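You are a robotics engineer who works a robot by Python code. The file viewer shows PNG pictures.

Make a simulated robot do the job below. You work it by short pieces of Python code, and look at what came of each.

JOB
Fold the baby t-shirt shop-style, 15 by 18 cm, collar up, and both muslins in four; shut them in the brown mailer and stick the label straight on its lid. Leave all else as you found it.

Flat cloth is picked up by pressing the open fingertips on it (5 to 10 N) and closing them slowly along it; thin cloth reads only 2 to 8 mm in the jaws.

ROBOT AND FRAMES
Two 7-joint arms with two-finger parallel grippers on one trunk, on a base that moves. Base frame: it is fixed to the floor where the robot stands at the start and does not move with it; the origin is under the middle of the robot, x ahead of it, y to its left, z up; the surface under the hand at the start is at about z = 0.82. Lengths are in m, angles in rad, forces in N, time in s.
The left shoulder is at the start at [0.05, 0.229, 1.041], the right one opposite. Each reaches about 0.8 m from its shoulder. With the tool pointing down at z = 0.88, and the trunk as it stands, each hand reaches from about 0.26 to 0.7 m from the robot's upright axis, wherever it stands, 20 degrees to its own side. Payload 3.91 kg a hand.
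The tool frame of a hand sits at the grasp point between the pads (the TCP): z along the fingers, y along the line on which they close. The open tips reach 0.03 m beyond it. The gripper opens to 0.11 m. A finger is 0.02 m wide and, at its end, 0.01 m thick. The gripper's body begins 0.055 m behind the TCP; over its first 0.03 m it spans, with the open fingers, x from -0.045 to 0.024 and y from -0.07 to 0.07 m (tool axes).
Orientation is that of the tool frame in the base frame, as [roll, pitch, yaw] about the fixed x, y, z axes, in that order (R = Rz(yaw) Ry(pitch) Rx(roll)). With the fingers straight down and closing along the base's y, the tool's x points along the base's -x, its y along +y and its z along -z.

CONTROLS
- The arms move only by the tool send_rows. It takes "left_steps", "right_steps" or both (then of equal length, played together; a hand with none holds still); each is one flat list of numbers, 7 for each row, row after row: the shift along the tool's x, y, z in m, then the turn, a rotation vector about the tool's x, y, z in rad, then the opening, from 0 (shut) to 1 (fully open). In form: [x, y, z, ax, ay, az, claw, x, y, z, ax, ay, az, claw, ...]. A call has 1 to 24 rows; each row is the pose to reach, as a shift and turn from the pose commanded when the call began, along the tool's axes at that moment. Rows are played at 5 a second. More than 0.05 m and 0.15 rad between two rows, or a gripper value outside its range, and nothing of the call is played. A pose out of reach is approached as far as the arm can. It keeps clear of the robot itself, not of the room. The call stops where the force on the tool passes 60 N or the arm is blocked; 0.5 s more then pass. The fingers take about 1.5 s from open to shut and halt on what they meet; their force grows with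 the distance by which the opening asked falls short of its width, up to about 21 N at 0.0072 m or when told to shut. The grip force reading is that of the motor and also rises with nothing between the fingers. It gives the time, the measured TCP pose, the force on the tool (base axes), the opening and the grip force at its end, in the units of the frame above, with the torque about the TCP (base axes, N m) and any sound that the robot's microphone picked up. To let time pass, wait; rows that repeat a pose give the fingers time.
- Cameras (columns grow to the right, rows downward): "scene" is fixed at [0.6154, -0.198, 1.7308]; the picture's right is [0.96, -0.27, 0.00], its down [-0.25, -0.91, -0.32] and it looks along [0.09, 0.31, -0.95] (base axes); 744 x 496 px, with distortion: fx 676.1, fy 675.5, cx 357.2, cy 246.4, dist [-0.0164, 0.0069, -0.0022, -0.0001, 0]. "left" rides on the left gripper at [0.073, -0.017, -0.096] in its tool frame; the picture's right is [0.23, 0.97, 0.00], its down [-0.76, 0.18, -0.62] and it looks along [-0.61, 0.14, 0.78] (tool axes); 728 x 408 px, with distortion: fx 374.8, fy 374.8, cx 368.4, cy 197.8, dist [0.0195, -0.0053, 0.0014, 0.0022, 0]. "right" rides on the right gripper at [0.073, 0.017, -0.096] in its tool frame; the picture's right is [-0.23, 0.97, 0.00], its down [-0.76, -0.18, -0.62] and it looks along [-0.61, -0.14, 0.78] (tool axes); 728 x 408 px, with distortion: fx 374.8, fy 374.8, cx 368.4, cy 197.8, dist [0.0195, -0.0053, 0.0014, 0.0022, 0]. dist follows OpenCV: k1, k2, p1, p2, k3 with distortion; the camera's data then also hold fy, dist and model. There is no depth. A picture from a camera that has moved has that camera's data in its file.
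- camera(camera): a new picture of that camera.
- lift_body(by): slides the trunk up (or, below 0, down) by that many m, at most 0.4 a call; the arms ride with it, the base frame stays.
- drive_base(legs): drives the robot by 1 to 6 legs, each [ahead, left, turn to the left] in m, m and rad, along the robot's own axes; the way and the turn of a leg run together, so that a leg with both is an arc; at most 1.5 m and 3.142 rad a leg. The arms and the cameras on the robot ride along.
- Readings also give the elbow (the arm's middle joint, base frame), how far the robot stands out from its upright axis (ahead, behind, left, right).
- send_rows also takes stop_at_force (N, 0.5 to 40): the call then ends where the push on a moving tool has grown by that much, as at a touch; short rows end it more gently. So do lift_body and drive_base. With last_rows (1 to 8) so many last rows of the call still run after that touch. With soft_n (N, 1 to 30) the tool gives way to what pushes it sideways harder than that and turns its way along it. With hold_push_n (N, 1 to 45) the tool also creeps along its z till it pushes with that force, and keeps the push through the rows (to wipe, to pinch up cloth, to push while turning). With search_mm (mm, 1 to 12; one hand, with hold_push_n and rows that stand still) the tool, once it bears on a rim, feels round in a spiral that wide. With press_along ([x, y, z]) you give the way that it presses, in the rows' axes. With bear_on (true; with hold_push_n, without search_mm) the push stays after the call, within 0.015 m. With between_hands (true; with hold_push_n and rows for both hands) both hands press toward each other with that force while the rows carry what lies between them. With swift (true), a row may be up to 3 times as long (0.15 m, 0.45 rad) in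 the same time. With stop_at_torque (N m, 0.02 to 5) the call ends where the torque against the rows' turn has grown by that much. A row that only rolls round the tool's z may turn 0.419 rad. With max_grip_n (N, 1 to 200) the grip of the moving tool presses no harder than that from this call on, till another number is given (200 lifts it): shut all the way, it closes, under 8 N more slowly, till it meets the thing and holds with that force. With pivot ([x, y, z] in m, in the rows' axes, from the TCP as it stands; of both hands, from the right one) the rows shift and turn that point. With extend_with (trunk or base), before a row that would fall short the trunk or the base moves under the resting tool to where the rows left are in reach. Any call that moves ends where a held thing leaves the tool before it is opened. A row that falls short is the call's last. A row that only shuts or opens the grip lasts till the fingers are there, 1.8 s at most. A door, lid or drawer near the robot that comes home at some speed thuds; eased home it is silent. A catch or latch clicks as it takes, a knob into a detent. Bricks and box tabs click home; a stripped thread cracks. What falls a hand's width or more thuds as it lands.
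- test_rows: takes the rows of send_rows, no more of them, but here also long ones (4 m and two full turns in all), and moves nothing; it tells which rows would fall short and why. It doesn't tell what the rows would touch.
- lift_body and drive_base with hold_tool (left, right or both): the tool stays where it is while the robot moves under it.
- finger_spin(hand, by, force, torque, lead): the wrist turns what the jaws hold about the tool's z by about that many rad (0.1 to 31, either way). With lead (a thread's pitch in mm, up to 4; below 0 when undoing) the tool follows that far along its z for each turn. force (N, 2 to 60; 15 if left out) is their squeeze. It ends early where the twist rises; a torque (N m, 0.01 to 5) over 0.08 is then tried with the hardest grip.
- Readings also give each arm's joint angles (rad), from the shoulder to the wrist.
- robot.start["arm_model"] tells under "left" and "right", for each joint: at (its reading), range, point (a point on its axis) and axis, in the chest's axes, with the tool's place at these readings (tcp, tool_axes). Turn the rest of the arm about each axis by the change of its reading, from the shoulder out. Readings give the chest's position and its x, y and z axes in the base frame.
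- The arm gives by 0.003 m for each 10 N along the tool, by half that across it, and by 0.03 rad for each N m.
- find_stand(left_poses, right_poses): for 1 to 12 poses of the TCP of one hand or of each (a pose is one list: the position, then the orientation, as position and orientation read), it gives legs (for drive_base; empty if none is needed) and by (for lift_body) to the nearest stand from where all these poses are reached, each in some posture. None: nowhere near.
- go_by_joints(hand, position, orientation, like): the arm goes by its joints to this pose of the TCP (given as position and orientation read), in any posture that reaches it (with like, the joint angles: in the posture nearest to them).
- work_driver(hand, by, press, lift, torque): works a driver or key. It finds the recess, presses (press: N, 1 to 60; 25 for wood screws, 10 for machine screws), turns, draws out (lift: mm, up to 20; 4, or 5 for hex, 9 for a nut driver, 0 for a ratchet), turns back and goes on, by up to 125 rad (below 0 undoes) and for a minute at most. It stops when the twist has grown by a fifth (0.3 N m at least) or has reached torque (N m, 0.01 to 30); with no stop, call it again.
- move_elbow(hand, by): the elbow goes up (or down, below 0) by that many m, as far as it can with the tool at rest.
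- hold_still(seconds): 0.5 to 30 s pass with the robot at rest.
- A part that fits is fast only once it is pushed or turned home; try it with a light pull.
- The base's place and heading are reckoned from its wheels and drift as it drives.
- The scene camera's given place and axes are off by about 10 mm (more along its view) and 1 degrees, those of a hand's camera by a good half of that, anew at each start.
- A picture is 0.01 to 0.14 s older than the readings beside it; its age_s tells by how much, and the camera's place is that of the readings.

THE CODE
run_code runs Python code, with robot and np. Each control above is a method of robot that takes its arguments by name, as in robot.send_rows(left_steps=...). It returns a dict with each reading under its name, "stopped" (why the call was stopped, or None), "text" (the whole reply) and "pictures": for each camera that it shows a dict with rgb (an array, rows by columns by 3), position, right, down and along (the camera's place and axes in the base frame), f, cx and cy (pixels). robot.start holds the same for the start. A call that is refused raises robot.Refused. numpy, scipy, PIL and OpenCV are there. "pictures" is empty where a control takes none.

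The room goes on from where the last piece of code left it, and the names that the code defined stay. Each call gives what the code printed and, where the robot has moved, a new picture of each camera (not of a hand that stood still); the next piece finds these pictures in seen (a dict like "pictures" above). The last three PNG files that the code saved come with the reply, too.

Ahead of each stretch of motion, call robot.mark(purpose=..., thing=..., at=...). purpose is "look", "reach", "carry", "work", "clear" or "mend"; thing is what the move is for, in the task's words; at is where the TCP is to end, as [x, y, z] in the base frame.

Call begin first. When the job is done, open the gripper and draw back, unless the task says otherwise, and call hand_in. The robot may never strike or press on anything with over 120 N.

Request:
begin()

```text
The code runs in /workdir/runs/start0.
t: 0.0
left_position: [0.5238, 0.2063, 0.9942]
left_orientation: [3.14, -0.007, -3.142]
left_force: [0.0, 0.0, 0.0]
left_ft_torque: [0.0, 0.0, 0.0]
left_opening: 0.11
left_grip_force: 0.1
left_joint angles: [1.957, 0.623, -1.719, 1.375, 1.864, -1.716, 0.75]
left_elbow: [0.2949, 0.3939, 1.1369]
right_position: [0.3628, -0.1966, 0.9779]
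right_orientation: [3.138, 0.005, -3.135]
right_force: [0.0, 0.0, 0.0]
right_ft_torque: [0.0, 0.0, 0.0]
right_opening: 0.11
right_grip_force: 0.0
right_joint angles: [1.976, 0.93, -1.592, 2.1, -1.21, 1.703, -1.957]
right_elbow: [0.2351, -0.4661, 1.1199]
trunk travel left (down, up): [-0.261, 0.242]
robot x, y, heading: [-0.0008, -0.0018, 0.001]
stands out: [0.57, 0.3, 0.46, 0.52]
chest position: [0.0001, -0.0001, 1.0406]
chest axes: [[1.0, 0.0, 0.0], [0.0, 1.0, 0.0], [0.0, 0.0, 1.0]]
at 0 s; pictures: scene, right, left
```

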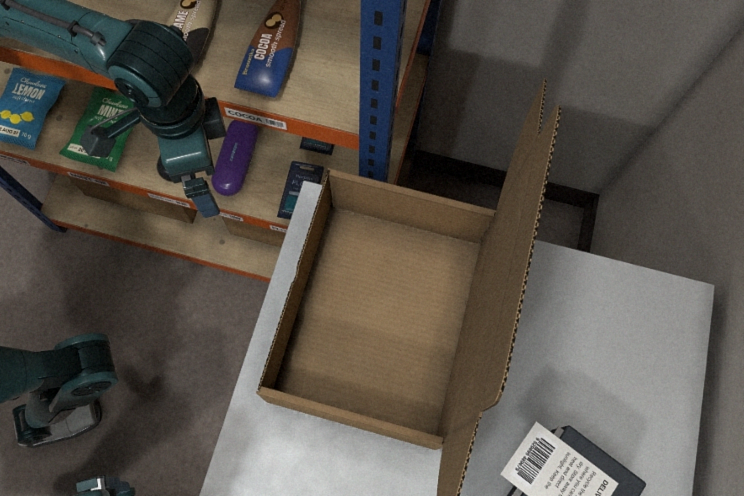

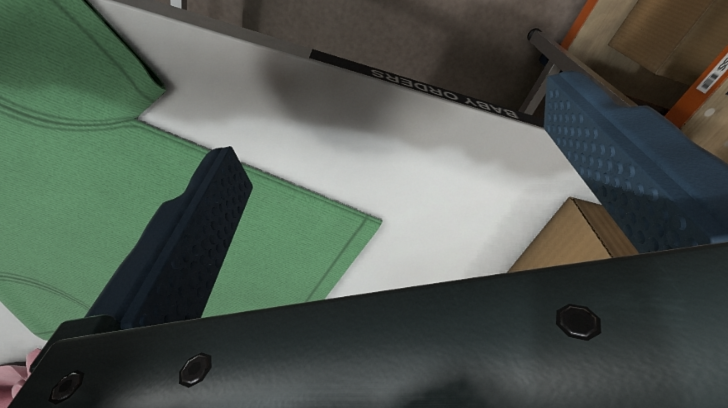

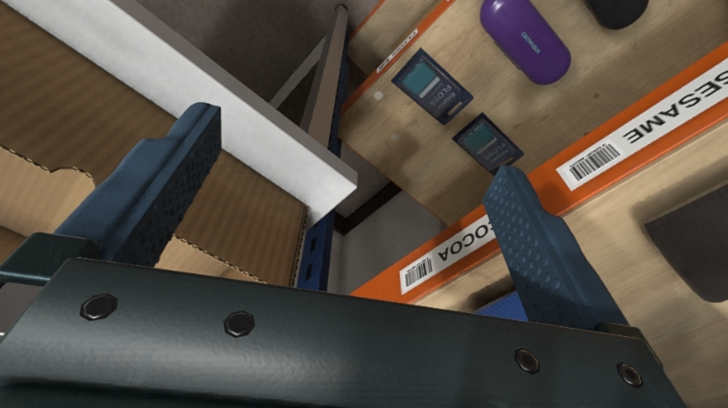

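```python
import numpy as np, cv2, json
from PIL import Image
s=robot.start
for k,v in s.items():
    if k!='pictures': print(k, ':', v if k!='text' else '')
for k,p in s['pictures'].items():
    print(k,{a:(b if a!='rgb' else b.shape) for a,b in p.items()})
    Image.fromarray(p['rgb']).resize((p['rgb'].shape[1]*2,p['rgb'].shape[0]*2),Image.LANCZOS).save(f'{k}0.png')
print([x for x in dir(robot) if not x.startswith('_')])
```

```text
stopped : None
text : 
t : 0.0
left_position : [0.5238, 0.2063, 0.9942]
left_orientation : [3.14, -0.007, -3.142]
left_force : [0.0, 0.0, 0.0]
left_ft_torque : [0.0, 0.0, 0.0]
left_opening : 0.11
left_grip_force : 0.1
left_joint angles : [1.957, 0.623, -1.719, 1.375, 1.864, -1.716, 0.75]
left_elbow : [0.2949, 0.3939, 1.1369]
right_position : [0.3628, -0.1966, 0.9779]
right_orientation : [3.138, 0.005, -3.135]
right_force : [0.0, 0.0, 0.0]
right_ft_torque : [0.0, 0.0, 0.0]
right_opening : 0.11
right_grip_force : 0.0
right_joint angles : [1.976, 0.93, -1.592, 2.1, -1.21, 1.703, -1.957]
right_elbow : [0.2351, -0.4661, 1.1199]
trunk travel left (down, up) : [-0.261, 0.242]
robot x, y, heading : [-0.0008, -0.0018, 0.001]
stands out : [0.57, 0.3, 0.46, 0.52]
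chest position : [0.0001, -0.0001, 1.0406]
chest axes : [[1.0, 0.0, 0.0], [0.0, 1.0, 0.0], [0.0, 0.0, 1.0]]
arm_model : {'left': {'at': [1.95651, 0.62238, -1.7195, 1.37497, 1.86471, -1.71548, 0.74979], 'range': [[-1.15192, 2.96706], [-0.40143, 2.56563], [-2.56563, 2.56563], [0.03491, 2.51327], [-2.86234, 2.86234], [-2.00713, 2.00713], [-3.00197, 3.00197]], 'point': [[0.05, 0.1646, 0.0], [0.05, 0.229, 0.0], [0.12, 0.2832, 0.0284], [0.2952, 0.3937, 0.0964], [0.3772, 0.3434, 0.1153], [0.5252, 0.2058, 0.1434], [0.5248, 0.2059, 0.0884]], 'axis': [[0.0, -1.0, 0.0], [-0.3763, 0.0, 0.9265], [-0.7528, -0.583, -0.3057], [0.2922, 0.1203, -0.9488], [-0.7251, 0.6747, -0.1377], [-0.6815, -0.7318, 0.0026], [0.0065, -0.0025, 1.0]], 'slides': [False, False, False, False, False, False, False], 'tcp': [0.5239, 0.2063, -0.0466], 'tool_axes': [[-1.0, 0.0, 0.0065], [0.0, 1.0, 0.0025], [-0.0065, 0.0025, -1.0]]}, 'right': {'at': [1.97641, 0.93026, -1.59226, 2.1005, -1.21004, 1.70327, -1.95599], 'range': [[-1.15192, 2.96706], [-0.40143, 2.56563], [-2.56563, 2.56563], [0.03491, 2.51327], [-2.86234, 2.86234], [-2.00713, 2.00713], [-3.00197, 3.00197]], 'point': [[0.05, -0.1646, 0.0], [0.05, -0.229, 0.0], [0.1011, -0.3036, 0.0219], [0.2351, -0.4656, 0.079], [0.2872, -0.385, 0.0992], [0.3618, -0.1972, 0.1271], [0.3621, -0.197, 0.0721]], 'axis': [[0.0, -1.0, 0.0], [0.3945, 0.0, -0.9189], [0.5491, -0.8018, 0.2358], [-0.3787, 0.0128, 0.9254], [0.3655, 0.9207, 0.1368], [-0.9292, 0.3694, -0.0039], [0.0054, 0.0029, -1.0]], 'slides': [False, False, False, False, False, False, False], 'tcp': [0.3628, -0.1966, -0.0629], 'tool_axes': [[-1.0, -0.0068, -0.0054], [-0.0068, 1.0, 0.0029], [0.0054, 0.0029, -1.0]]}}
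scene {'position': array([ 0.6154, -0.198 ,  1.7308]), 'right': array([ 0.9637, -0.267 ,  0.    ]), 'down': array([-0.2531, -0.9136, -0.3184]), 'along': array([ 0.085 ,  0.3068, -0.948 ]), 'f': 676.1, 'cx': 357.2, 'cy': 246.4, 'fy': 675.5, 'dist': array([-0.0164,  0.0069, -0.0022, -0.0001,  0.    ]), 'model': 'radial', 'age_s': 0.036, 'rgb': (496, 744, 3)}
right {'position': array([ 0.2895, -0.1809,  1.0725]), 'right': array([0.2193, 0.9757, 0.0039]), 'down': array([ 0.7602, -0.1733,  0.6261]), 'along': array([ 0.6114, -0.1343, -0.7798]), 'f': 374.8, 'cx': 368.4, 'cy': 197.8, 'fy': 374.8, 'dist': array([ 0.0195, -0.0053,  0.0014,  0.0022,  0.    ]), 'model': 'radial', 'age_s': 0.032, 'rgb': (408, 728, 3)}
left {'position': array([0.4528, 0.1883, 1.0901]), 'right': array([-0.2286,  0.9735,  0.0039]), 'down': array([0.7658, 0.1773, 0.6181]), 'along': array([ 0.6011,  0.1443, -0.7861]), 'f': 374.8, 'cx': 368.4, 'cy': 197.8, 'fy': 374.8, 'dist': array([ 0.0195, -0.0053,  0.0014,  0.0022,  0.    ]), 'model': 'radial', 'age_s': 0.015, 'rgb': (408, 728, 3)}
['Refused', 'start']
at 0 s; pictures: scene0.png, right0.png, left0.png
```

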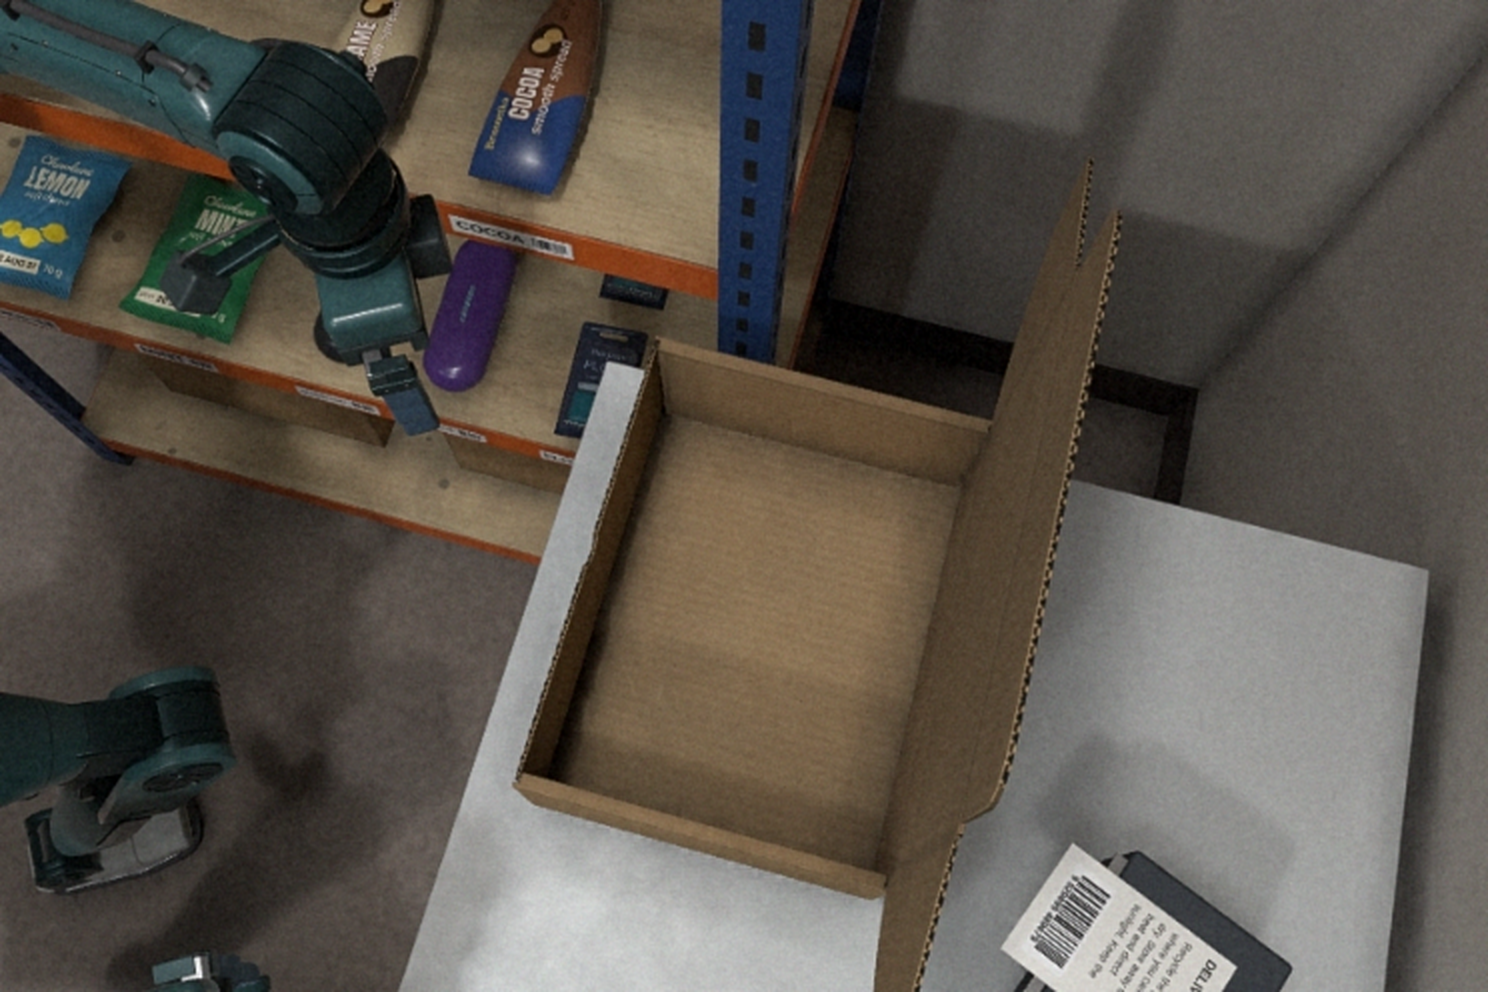

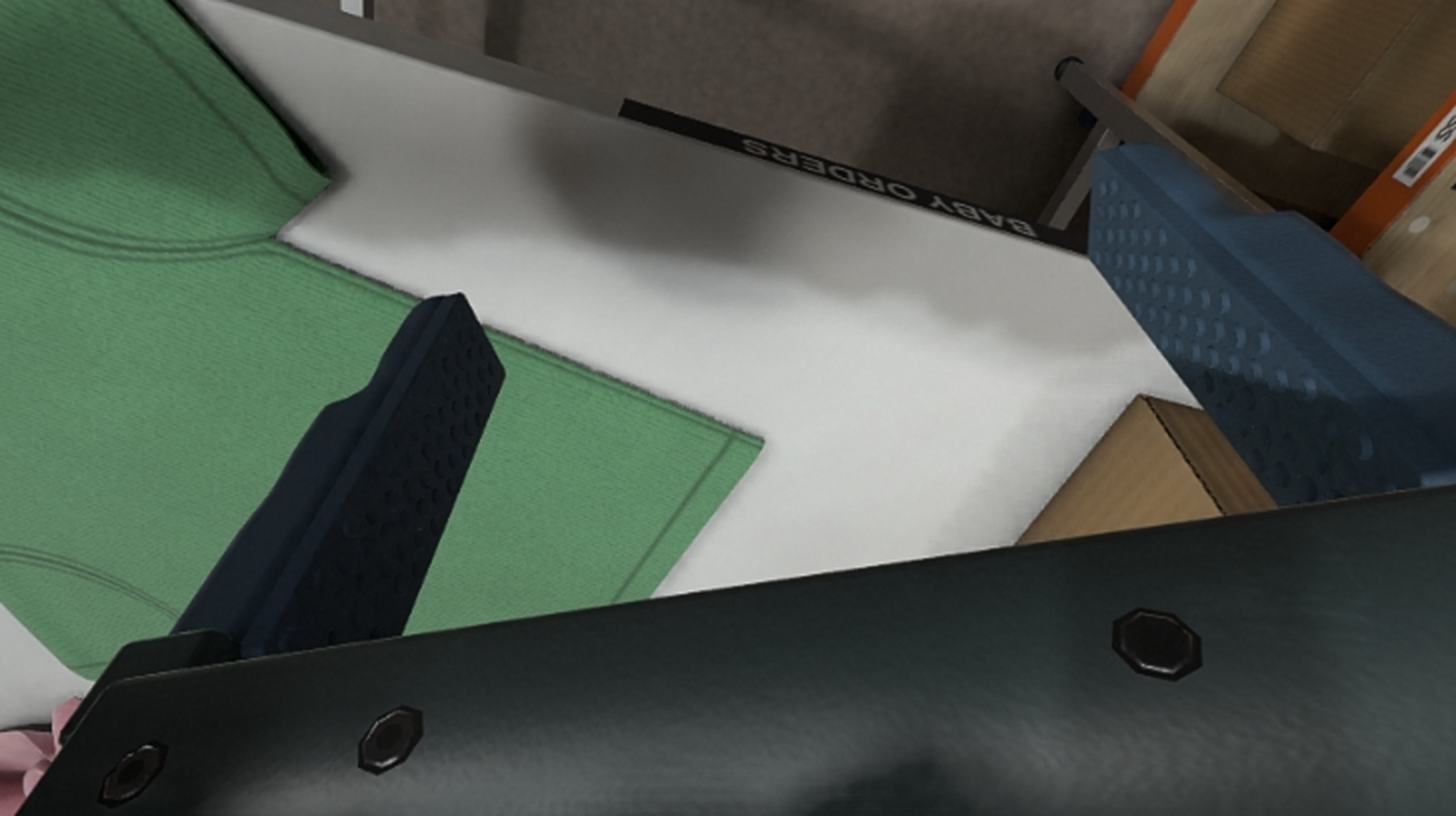

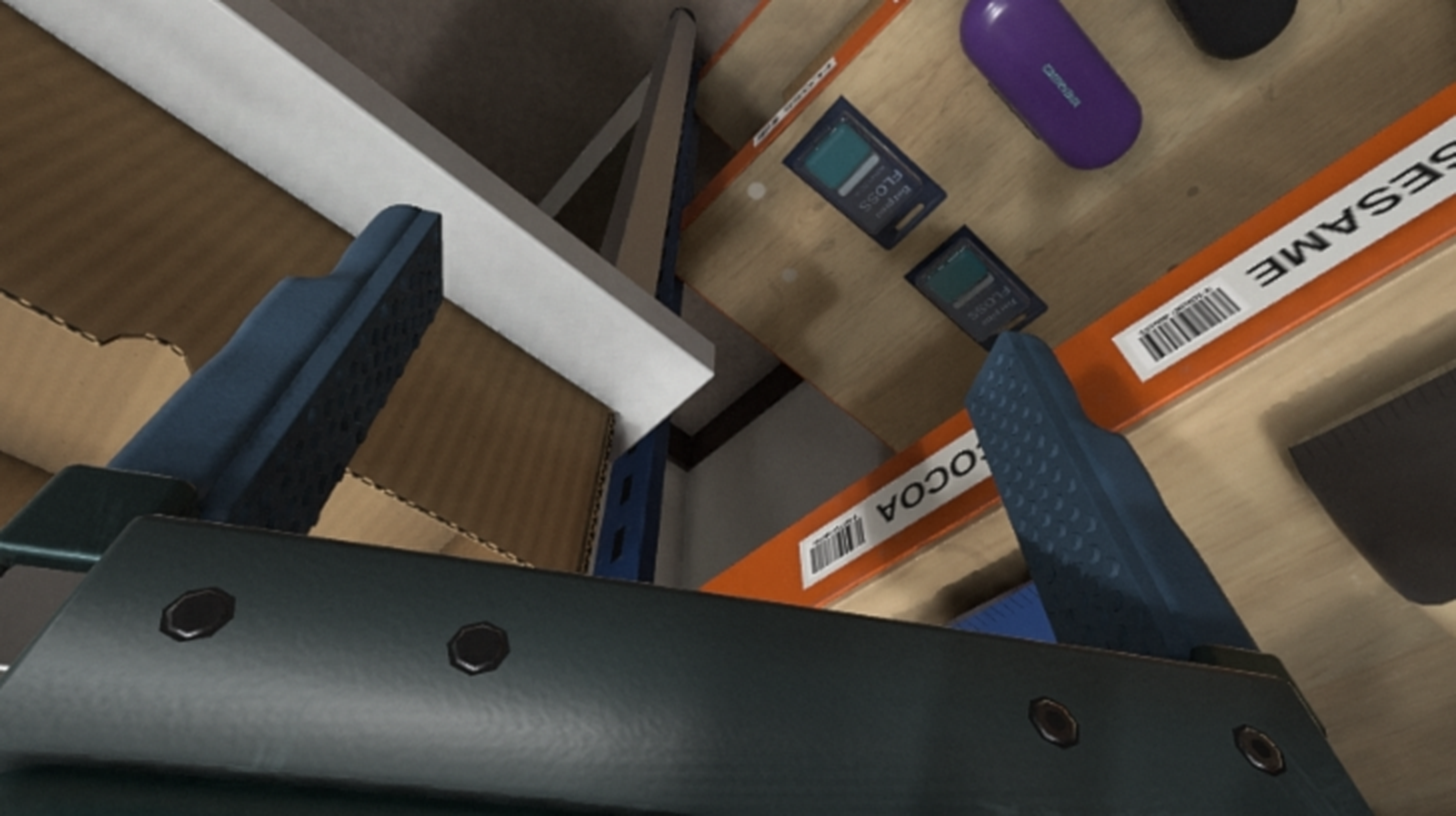

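```python
from scipy.spatial.transform import Rotation as Rot
def Kd(p):
    return np.array([[p['f'],0,p['cx']],[0,p.get('fy',p['f']),p['cy']],[0,0,1.]]), np.array(p['dist'],float)
def Rc(p):
    M=np.array([p['right'],p['down'],p['along']],float)
    u,_,vt=np.linalg.svd(M); return u@vt
def ray(p,uv):
    K,d=Kd(p); n=cv2.undistortPoints(np.array(uv,float).reshape(-1,1,2),K,d).reshape(-1,2)
    r=np.c_[n,np.ones(len(n))]@Rc(p)
    return r/np.linalg.norm(r,axis=1,keepdims=True)
def onz(p,uv,z):
    r=ray(p,uv); o=np.array(p['position']); t=(z-o[2])/r[:,2]
    return (o+r*t[:,None]).squeeze()
def proj(p,X):
    X=np.array(X,float).reshape(-1,3); K,d=Kd(p)
    c=(X-np.array(p['position']))@Rc(p).T
    x=c[:,0]/c[:,2]; y=c[:,1]/c[:,2]; r2=x*x+y*y
    rad=1+d[0]*r2+d[1]*r2*r2
    xd=x*rad+2*d[2]*x*y+d[3]*(r2+2*x*x); yd=y*rad+d[2]*(r2+2*y*y)+2*d[3]*x*y
    uv=np.c_[K[0,0]*xd+K[0,2],K[1,1]*yd+K[1,2]]
    uv[(c[:,2]<0.01)|(r2>3)]=-1e4
    return uv
def ortho(p,z,xr,yr,res=0.001,grid=0.05,name=None):
    # up = +x, left = +y
    xs=np.arange(xr[1],xr[0],-res); ys=np.arange(yr[1],yr[0],-res)
    XX,YY=np.meshgrid(xs,ys,indexing='ij')
    uv=proj(p,np.c_[XX.ravel(),YY.ravel(),np.full(XX.size,z)]).astype(np.float32)
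    im=cv2.remap(p['rgb'],uv[:,0].reshape(XX.shape),uv[:,1].reshape(XX.shape),cv2.INTER_CUBIC)
    if grid: im=addgrid(im,xr,yr,res,grid)
    if name: Image.fromarray(im).save(name)
    return im
def addgrid(im,xr,yr,res,grid):
    im=im.copy(); ov=im.copy()
    for x in np.arange(np.ceil(xr[0]/grid)*grid,xr[1],grid):
        r=int(round((xr[1]-x)/res)); cv2.line(ov,(0,r),(im.shape[1],r),(255,255,0),1)
    for y in np.arange(np.ceil(yr[0]/grid)*grid,yr[1],grid):
        c=int(round((yr[1]-y)/res)); cv2.line(ov,(c,0),(c,im.shape[0]),(255,255,0),1)
    im=cv2.addWeighted(im,0.7,ov,0.3,0)
    for x in np.arange(np.ceil(xr[0]/grid)*grid,xr[1],grid):
        r=int(round((xr[1]-x)/res)); cv2.putText(im,f'{x:.2f}',(2,r-2),0,0.4,(255,60,60),1)
    for y in np.arange(np.ceil(yr[0]/grid)*grid,yr[1],grid):
        c=int(round((yr[1]-y)/res)); cv2.putText(im,f'{y:.2f}',(c+2,12),0,0.4,(255,60,60),1)
    return im
def tri(obs):
    A=np.zeros((3,3)); b=np.zeros(3)
    for p,uv in obs:
        r=ray(p,uv)[0]; M=np.eye(3)-np.outer(r,r); A+=M; b+=M@np.array(p['position'])
    X=np.linalg.solve(A,b)
    return X,[np.round(proj(p,X)[0]-np.array(uv),1) for p,uv in obs]
def crop(p,box,k=4,name='crop.png'):
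    a=p['rgb'] if isinstance(p,dict) else p
    im=Image.fromarray(a).crop(box); im=im.resize((im.width*k,im.height*k),Image.BICUBIC); im.save(name)
np.set_printoptions(precision=4,suppress=True,linewidth=150)
P0=s['pictures']
print(tri([(P0['scene'],(304,182)),(P0['left'],(357,187))]))
print(onz(P0['scene'],[(304,182),(200,495),(714,285),(692,495),(540,241)],0.82))
print(onz(P0['right'],[(105,0),(544,128),(382,220),(139,119),(165,90)],0.82))
print(onz(P0['left'],[(357,187),(100,0)],0.82))
ortho(P0['scene'],0.82,(0.2,1.3),(-0.5,0.6),name='a.png')
ortho(P0['right'],0.82,(0.2,1.3),(-1.0,0.2),name='b.png');
```

```text
(array([0.6506, 0.2215, 0.8141]), [array([ 0.5, -3.3]), array([-4. , -3.7])])
[[ 0.6485  0.2138  0.82  ]
 [ 0.4157 -0.1715  0.82  ]
 [ 1.1631 -0.0922  0.82  ]
 [ 1.0183 -0.3396  0.82  ]
 [ 0.9505  0.0348  0.82  ]]
[[ 0.3029 -0.3458  0.82  ]
 [ 0.4512 -0.0816  0.82  ]
 [ 0.5154 -0.218   0.82  ]
 [ 0.3774 -0.3726  0.82  ]
 [ 0.3615 -0.3419  0.82  ]]
[[0.6496 0.2251 0.82  ]
 [0.5406 0.0324 0.82  ]]
at 0 s; pictures: a.png, b.png
```

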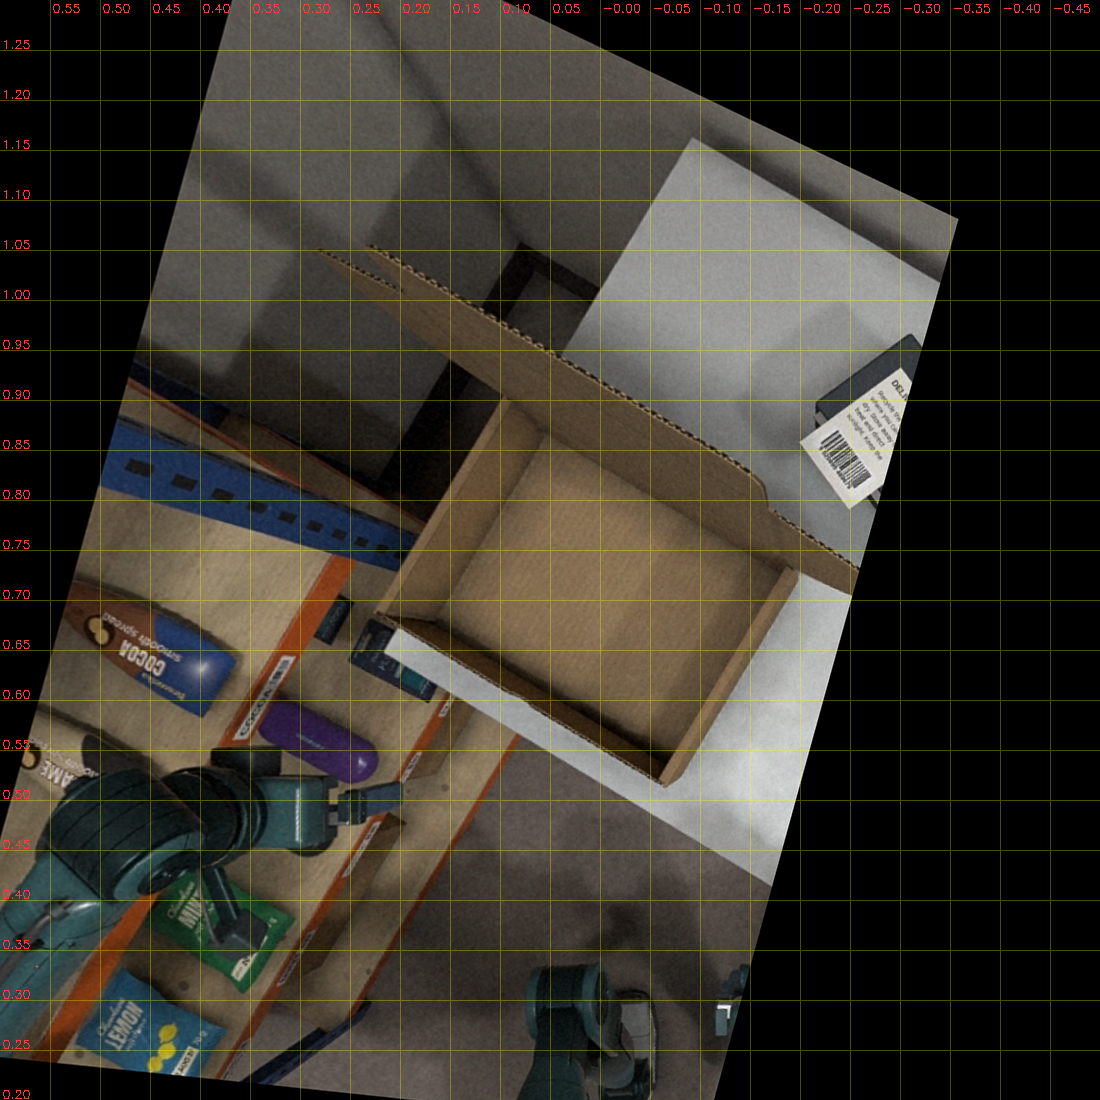

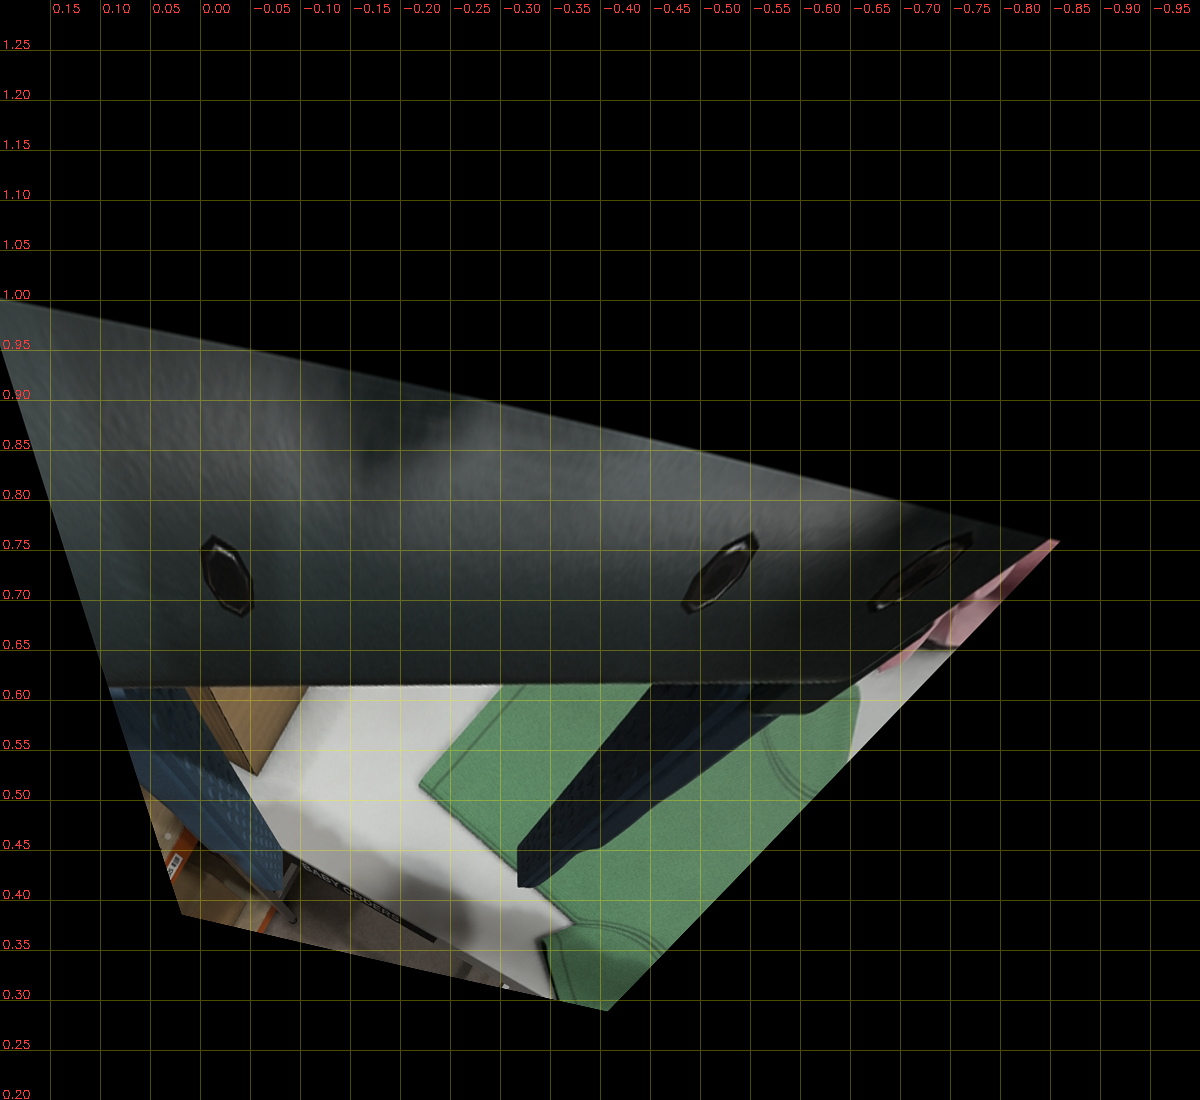

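```python
from scipy.spatial.transform import Slerp
ST={'r':s}
def upd(r):
    if 'left_position' in r: ST['r']=r
    return r
def pose(h,r=None):
    r=r or ST['r']
    return np.array(r[h+'_position'],float), Rot.from_euler('xyz',r[h+'_orientation']).as_matrix()
RD=np.diag([-1.,1,-1])
def Rz(a): return Rot.from_euler('z',a,degrees=True).as_matrix()
def Ry(a): return Rot.from_euler('y',a,degrees=True).as_matrix()
def Rx(a): return Rot.from_euler('x',a,degrees=True).as_matrix()
CMD={h:[*pose(h),1.0] for h in('left','right')}
def sync(h=None):
    for k in ([h] if h else ['left','right']):
        CMD[k][0],CMD[k][1]=pose(k)
def torows(h,seq):
    p0,R0,_=CMD[h]; out=[]
    for p,R,g in seq:
        out+=list(R0.T@(np.array(p)-p0))+list(Rot.from_matrix(R0.T@R).as_rotvec())+[float(np.clip(g,0,1))]
    return [float(x) for x in out]
def dense(start,wps,smooth=0.0):
    pts=[start]+list(wps); P=[];Q=[];G=[]
    for a,b in zip(pts[:-1],pts[1:]):
        rv=Rot.from_matrix(a[1].T@b[1]).as_rotvec()
        n=int(max(2,np.linalg.norm(np.array(b[0])-a[0])/0.001,np.linalg.norm(rv)/0.003))
        for t in np.arange(n)/n:
            P.append(np.array(a[0])*(1-t)+np.array(b[0])*t); Q.append(a[1]@Rot.from_rotvec(rv*t).as_matrix()); G.append(a[2]*(1-t)+b[2]*t)
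    P.append(np.array(pts[-1][0],float));Q.append(pts[-1][1]);G.append(pts[-1][2])
    P=np.array(P)
    if smooth>0:
        k=int(smooth/0.001); P2=P.copy()
        for i in range(len(P)):
            w=min(k,i,len(P)-1-i); P2[i]=P[i-w:i+w+1].mean(0)
        P=P2
    return P,Q,np.array(G)
def nrows(D,v=0.04,w=0.12):
    return max(1,int(np.ceil(max((len(D[0])-1)*0.001/v,(len(D[0])-1)*0.0)*1.15)))
def sample(D,n,ease=True):
    P,Q,G=D; t=np.arange(1,n+1)/n
    if ease and n>3:
        a=0.13; vm=1/(1-a)
        t=np.where(t<a,vm*t*t/(2*a),np.where(t>1-a,1-vm*(1-t)**2/(2*a),vm*(t-a/2)))
    idx=np.round(t*(len(P)-1)).astype(int)
    return [(P[i],Q[i],G[i]) for i in idx]
def plan(left=None,right=None,v=0.04,n=None,smooth=0.04,ease=True):
    D={h:dense(tuple(CMD[h]),w,smooth) for h,w in(('left',left),('right',right)) if w}
    n=n or max(nrows(d,v) for d in D.values())
    return {h:sample(d,n,ease) for h,d in D.items()}
def brief(r):
    o=[f"t={r.get('t')} stop={r.get('stopped')}"]
    for h in('left','right'):
        if h+'_position' in r:
            o.append(f" {h}: T={toT(r[h+'_position']) if 'toT' in globals() else r[h+'_position']} F={r[h+'_force']} open={r[h+'_opening']} gf={r[h+'_grip_force']} q={r[h+'_joint angles']}")
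    ex=[k for k in r if k not in s and k not in('pictures','text')]
    for k in ex: o.append(f' {k}: {r[k]}')
    print('\n'.join(o))
def test(S):
    n=len(next(iter(S.values()))); step=int(np.ceil(n/24)); idx=list(range(n-1,-1,-step))[::-1]
    r=robot.test_rows(**{h+'_steps':torows(h,[q[i] for i in idx]) for h,q in S.items()})
    print(r['text']); return r
def play(S,quiet=False,**kw):
    n=len(next(iter(S.values()))); nc=int(np.ceil(n/24)); m=int(np.ceil(n/nc))
    for i in range(0,n,m):
        r=upd(robot.send_rows(**{h+'_steps':torows(h,q[i:i+m]) for h,q in S.items()},**kw))
        for h,q in S.items():
            e=q[i:i+m][-1]; CMD[h]=[np.array(e[0],float),e[1],e[2]]
            if r['stopped'] or 'hold_push_n' in kw or 'soft_n' in kw: sync(h)
            elif np.linalg.norm(pose(h)[0]-e[0])>0.006: print('!! off',h,pose(h)[0]-e[0])
        if r['stopped']: break
    if not quiet: brief(r)
    return r
print(tri([(P0['scene'],(286,126)),(P0['left'],(400,282))]))
S=plan(right=[(np.array([0.33,-0.33,1.22]),Rz(-48)@Ry(8)@RD,1.0)])
print(len(S['right'])); test(S);
```

```text
(array([0.6415, 0.2532, 0.9269]), [array([-0.2, -1.5]), array([-2.5, -1.8])])
9
right hand would fall short: row 8, 9 (row 8: joint 1, 6 at its end (1 is at the shoulder); short by 0.009 m and 0.035 rad; another posture of the arm reaches the last pose; with extend_with the robot looks for a place from which the rows are in reach)
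at 0 s; pictures: scene
```

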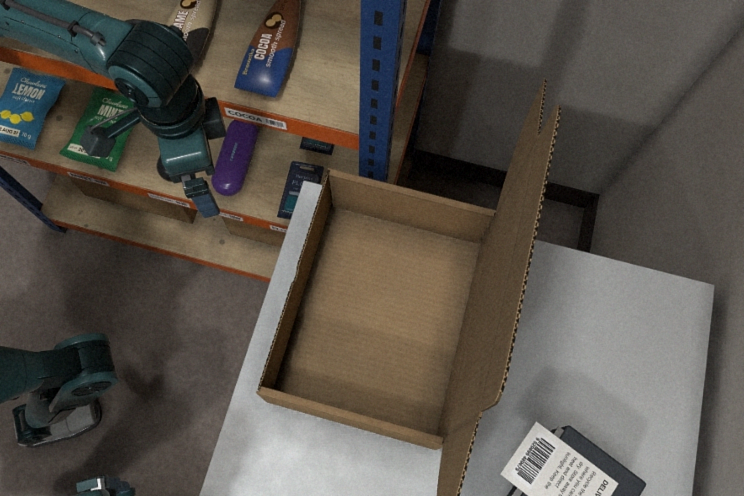

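```python
AM=s['arm_model']
def fk(h,q):
    m=AM[h]; R=np.eye(3); t=np.zeros(3); pts=[];axs=[]
    for i in range(7):
        a=np.array(m['axis'][i],float); a/=np.linalg.norm(a); p=np.array(m['point'][i],float)
        pts.append(R@p+t); axs.append(R@a)
        Ri=Rot.from_rotvec(a*(q[i]-m['at'][i])).as_matrix()
        t=t+R@(p-Ri@p); R=R@Ri
    return R@np.array(m['tcp'])+t, R@np.array(m['tool_axes']).T, np.array(pts), np.array(axs)
for pos,R in [((0.30,-0.30,1.2),Rz(-48)@RD),((0.33,-0.33,1.2),Rz(-48)@Ry(-6)@RD),((0.33,-0.33,1.25),Rz(-48)@Ry(-10)@RD),((0.28,-0.3,1.25),Rz(-48)@Ry(-10)@RD)]:
    S=plan(right=[(np.array(pos),R,1.0)]); print(pos); test(S)
```

```text
(0.3, -0.3, 1.2)
right hand would fall short: row 9 (row 9: joint 1, 6 at its end (1 is at the shoulder); short by 0.012 m and 0.035 rad; another posture of the arm reaches the last pose; with extend_with the robot looks for a place from which the rows are in reach)
(0.33, -0.33, 1.2)
right hand would fall short: row 9 (row 9: joint 1, 6 at its end (1 is at the shoulder); short by 0.005 m and 0.017 rad; another posture of the arm reaches the last pose; with extend_with the robot looks for a place from which the rows are in reach)
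(0.33, -0.33, 1.25)
right hand would fall short: row 8, 9 (row 8: joint 1, 6 at its end (1 is at the shoulder); short by 0.02 m and 0.052 rad; another posture of the arm reaches the last pose; with extend_with the robot looks for a place from which the rows are in reach)
(0.28, -0.3, 1.25)
right hand would fall short: row 8, 9 (row 8: joint 1, 6 at its end (1 is at the shoulder); short by 0.041 m and 0.105 rad; another posture of the arm reaches the last pose; with extend_with the robot looks for a place from which the rows are in reach)
at 0 s; pictures: scene
```

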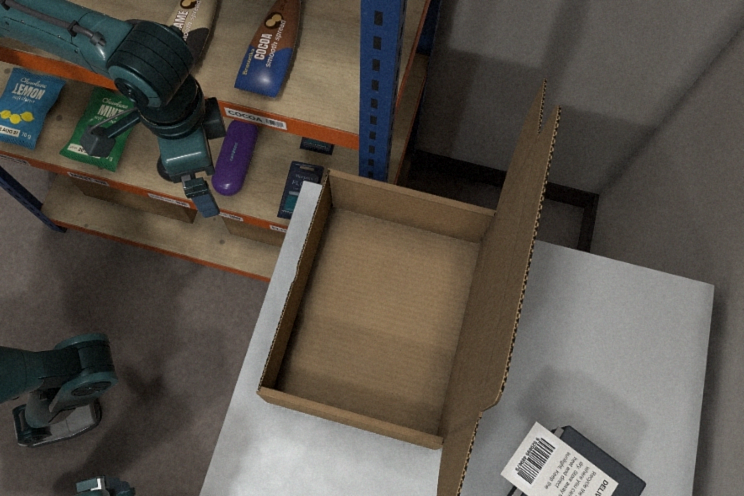

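```python
TH=-31.2; C0=np.array([0.650,0.222,0]); RT=Rz(TH)
def toT(p): return np.round((np.array(p,float)-C0)@RT,4)
def W(u,v,z): return C0+RT@np.array([u,v,z],float)
def base():
    return np.array(ST['r']['robot x, y, heading'],float)
def baseT():
    b=base(); t=toT([b[0],b[1],0]); return np.array([t[0],t[1],np.degrees(b[2])-TH])
def leg_to(u,v,hd=0):
    b=base(); d=Rz(-np.degrees(b[2]))@(W(u,v,0)-np.array([b[0],b[1],0])); th=np.radians(TH+hd)-b[2]
    if abs(th)<1e-4: return [float(d[0]),float(d[1]),0.]
    M=np.array([[np.sin(th),-(1-np.cos(th))],[1-np.cos(th),np.sin(th)]])/th
    a=np.linalg.solve(M,d[:2]); return [float(a[0]),float(a[1]),float(th)]
L=leg_to(-0.36,-0.64); print(L)
robot.mark(purpose='reach',thing='baby t-shirt',at=[float(x) for x in W(0.0,-0.837,1.14)])
r=upd(robot.drive_base(legs=[L])); brief(r); print(baseT())
if not r['stopped']:
    r=upd(robot.lift_body(by=0.16)); brief(r)
sync()
```

```text
[0.04832727194046829, -0.13068252385693574, -0.5455427266222308]
t=2.2 stop=None
 left: T=[ 0.1657 -0.438   0.9941] F=[-0.1, -0.1, -0.2] open=0.11 gf=0.0 q=[1.957, 0.623, -1.719, 1.375, 1.864, -1.716, 0.75]
 right: T=[ 0.0007 -0.8393  0.9779] F=[-0.1, -0.1, 0.0] open=0.11 gf=0.0 q=[1.976, 0.93, -1.592, 2.1, -1.21, 1.703, -1.957]
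[-0.3553 -0.6395 -0.3127]
t=4.8 stop=None
 left: T=[ 0.1661 -0.4383  1.1533] F=[0.2, 0.1, -0.2] open=0.11 gf=0.2 q=[1.951, 0.625, -1.716, 1.379, 1.861, -1.716, 0.752]
 right: T=[ 0.0008 -0.8397  1.1366] F=[0.1, -0.2, -0.3] open=0.11 gf=0.0 q=[1.974, 0.932, -1.595, 2.103, -1.213, 1.7, -1.955]
at 5 s; pictures: scene, right, left
```

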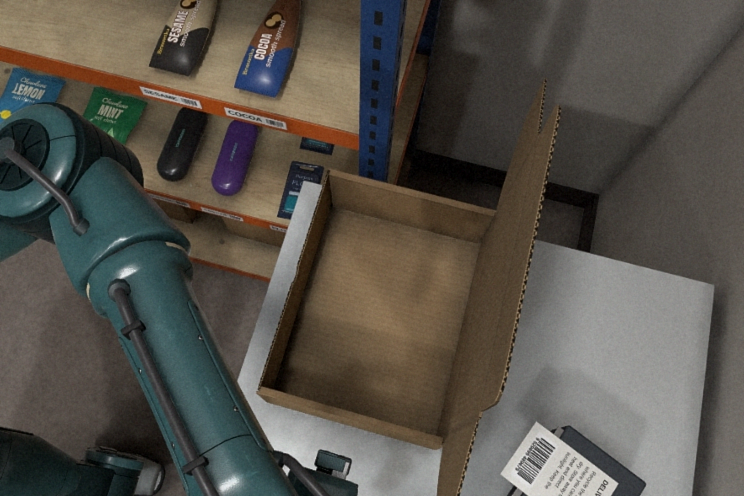

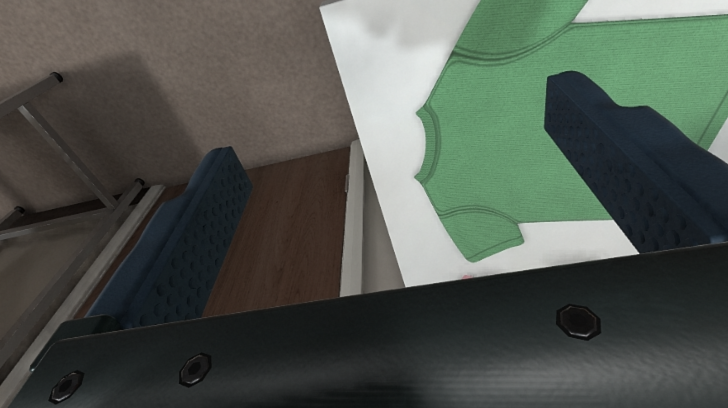

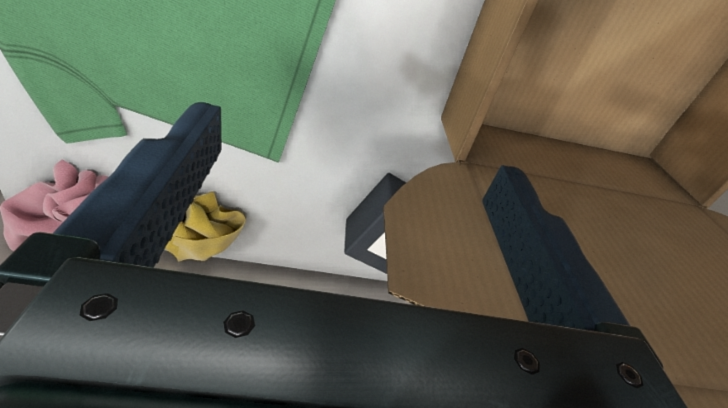

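```python
def orthoT(p,z=0.82,ur=(-0.1,0.7),vr=(-1.0,0.05),res=0.001,grid=0.05,name=None):
    us=np.arange(ur[1],ur[0],-res); vs=np.arange(vr[1],vr[0],-res)
    UU,VV=np.meshgrid(us,vs,indexing='ij')
    X=np.c_[UU.ravel(),VV.ravel(),np.full(UU.size,z)]@RT.T+C0
    uv=proj(p,X).astype(np.float32)
    im=cv2.remap(p['rgb'],uv[:,0].reshape(UU.shape),uv[:,1].reshape(UU.shape),cv2.INTER_CUBIC)
    if grid: im=addgrid(im,ur,vr,res,grid)
    if name: Image.fromarray(im).save(name)
    return im
def pT(p,uv,z=0.82): return toT(onz(p,uv,z))
P1=dict(seen)
orthoT(P1['right'],name='a.png'); orthoT(P1['left'],name='b.png'); crop(P1['right'],(380,0,728,300),4,'c.png')
```

```text
at 5 s; pictures: a.png, b.png, c.png
```

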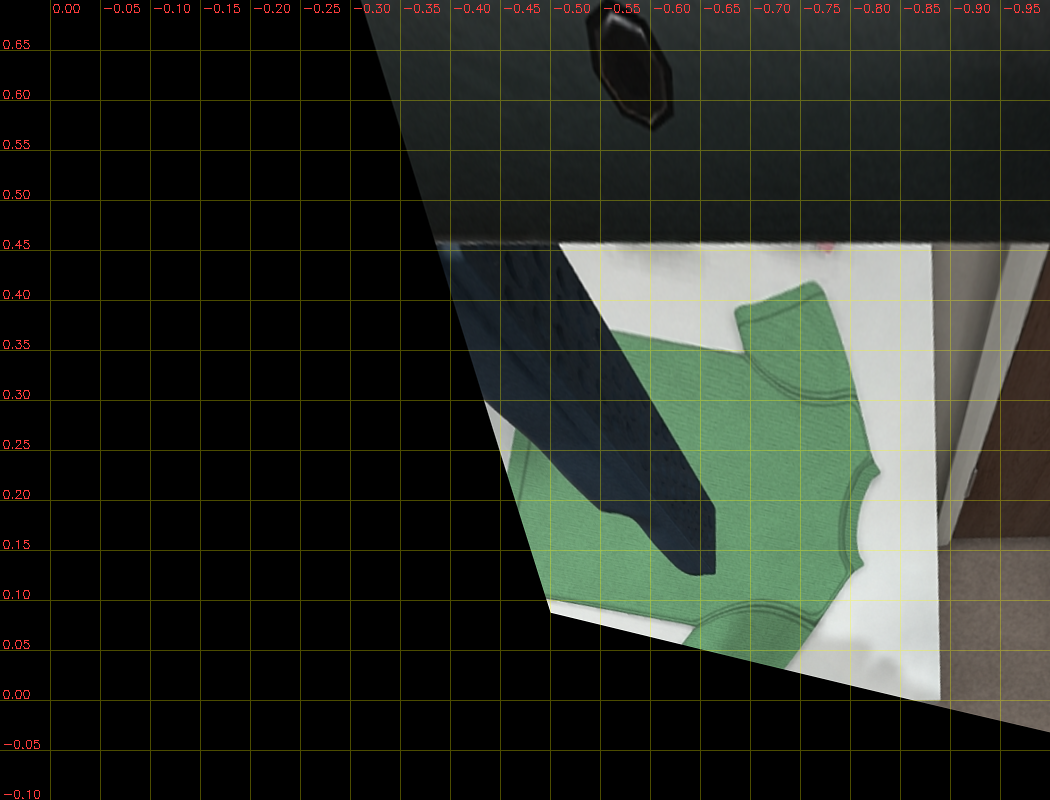

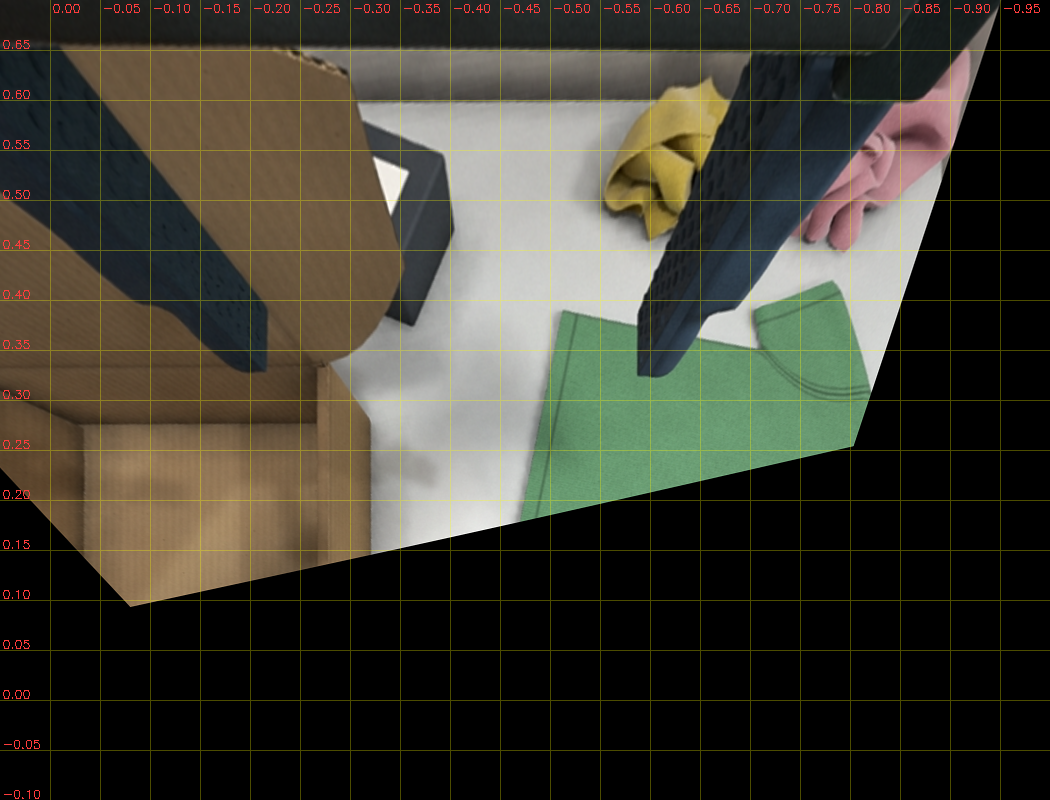

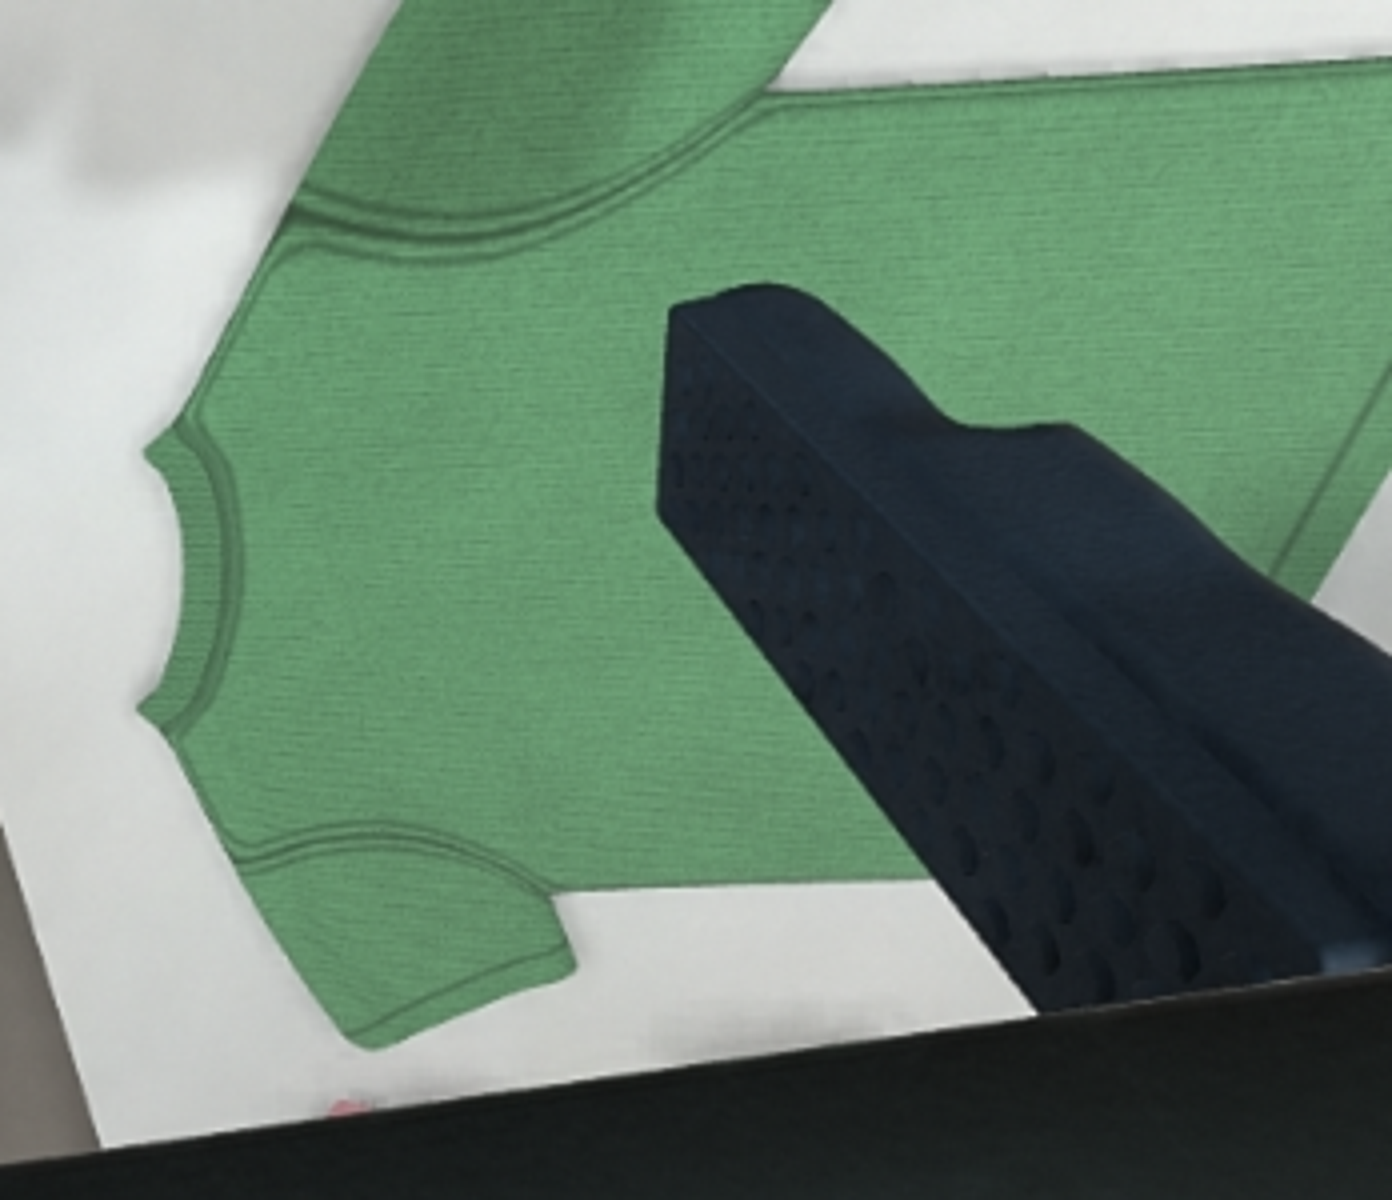

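```python
crop(P0['scene'],(0,300,250,496),5,'a.png'); crop(P1['scene'],(0,380,250,496),5,'b.png')
for z in (0.05,0.12,0.2,0.3):
    print(z, onz(P0['scene'],[(100,420),(115,375),(20,445),(110,340)],z).round(3).tolist())
print('leg', pT(P0['right'],(533,34),0.0), pT(P0['left'],(341,8),0.0))
print(ST['r']['stands out'])
print('right1',pT(P1['right'],[(416,113),(414,177),(474,262),(524,242),(518,223),(572,23),(453,50),(440,215),(320,7)]))
print('right0',pT(P0['right'],[(382,220),(139,119),(165,90)]))
print('left1',pT(P1['left'],[(279,161),(118,106),(128,134),(63,142)]))
crop(P1['left'],(0,100,300,300),5,'c.png')
```

```text
0.05 [[0.047, 0.084, 0.05], [0.099, 0.182, 0.05], [-0.148, 0.076, 0.05], [0.101, 0.272, 0.05]]
0.12 [[0.07, 0.072, 0.12], [0.121, 0.166, 0.12], [-0.116, 0.065, 0.12], [0.123, 0.252, 0.12]]
0.2 [[0.097, 0.058, 0.2], [0.145, 0.148, 0.2], [-0.08, 0.051, 0.2], [0.147, 0.23, 0.2]]
0.3 [[0.131, 0.042, 0.3], [0.176, 0.125, 0.3], [-0.035, 0.035, 0.3], [0.178, 0.202, 0.3]]
leg [ 0.036  -0.0127  0.    ] [ 0.0534 -0.0266  0.    ]
[0.57, 0.3, 0.46, 0.52]
right1 [[ 0.1365 -0.8128  0.82  ]
 [ 0.2286 -0.8295  0.82  ]
 [ 0.4191 -0.7611  0.82  ]
 [ 0.39   -0.6835  0.82  ]
 [ 0.3469 -0.6929  0.82  ]
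 [ 0.0748 -0.644   0.82  ]
 [ 0.0734 -0.7636  0.82  ]
 [ 0.3048 -0.8032  0.82  ]
 [ 0.0008 -0.8888  0.82  ]]
right0 [[ 0.1128 -0.4461  0.82  ]
 [ 0.0748 -0.6498  0.82  ]
 [ 0.0454 -0.6317  0.82  ]]
left1 [[ 0.3883 -0.5112  0.82  ]
 [ 0.3512 -0.7074  0.82  ]
 [ 0.389  -0.702   0.82  ]
 [ 0.4194 -0.785   0.82  ]]
at 5 s; pictures: a.png, b.png, c.png
```

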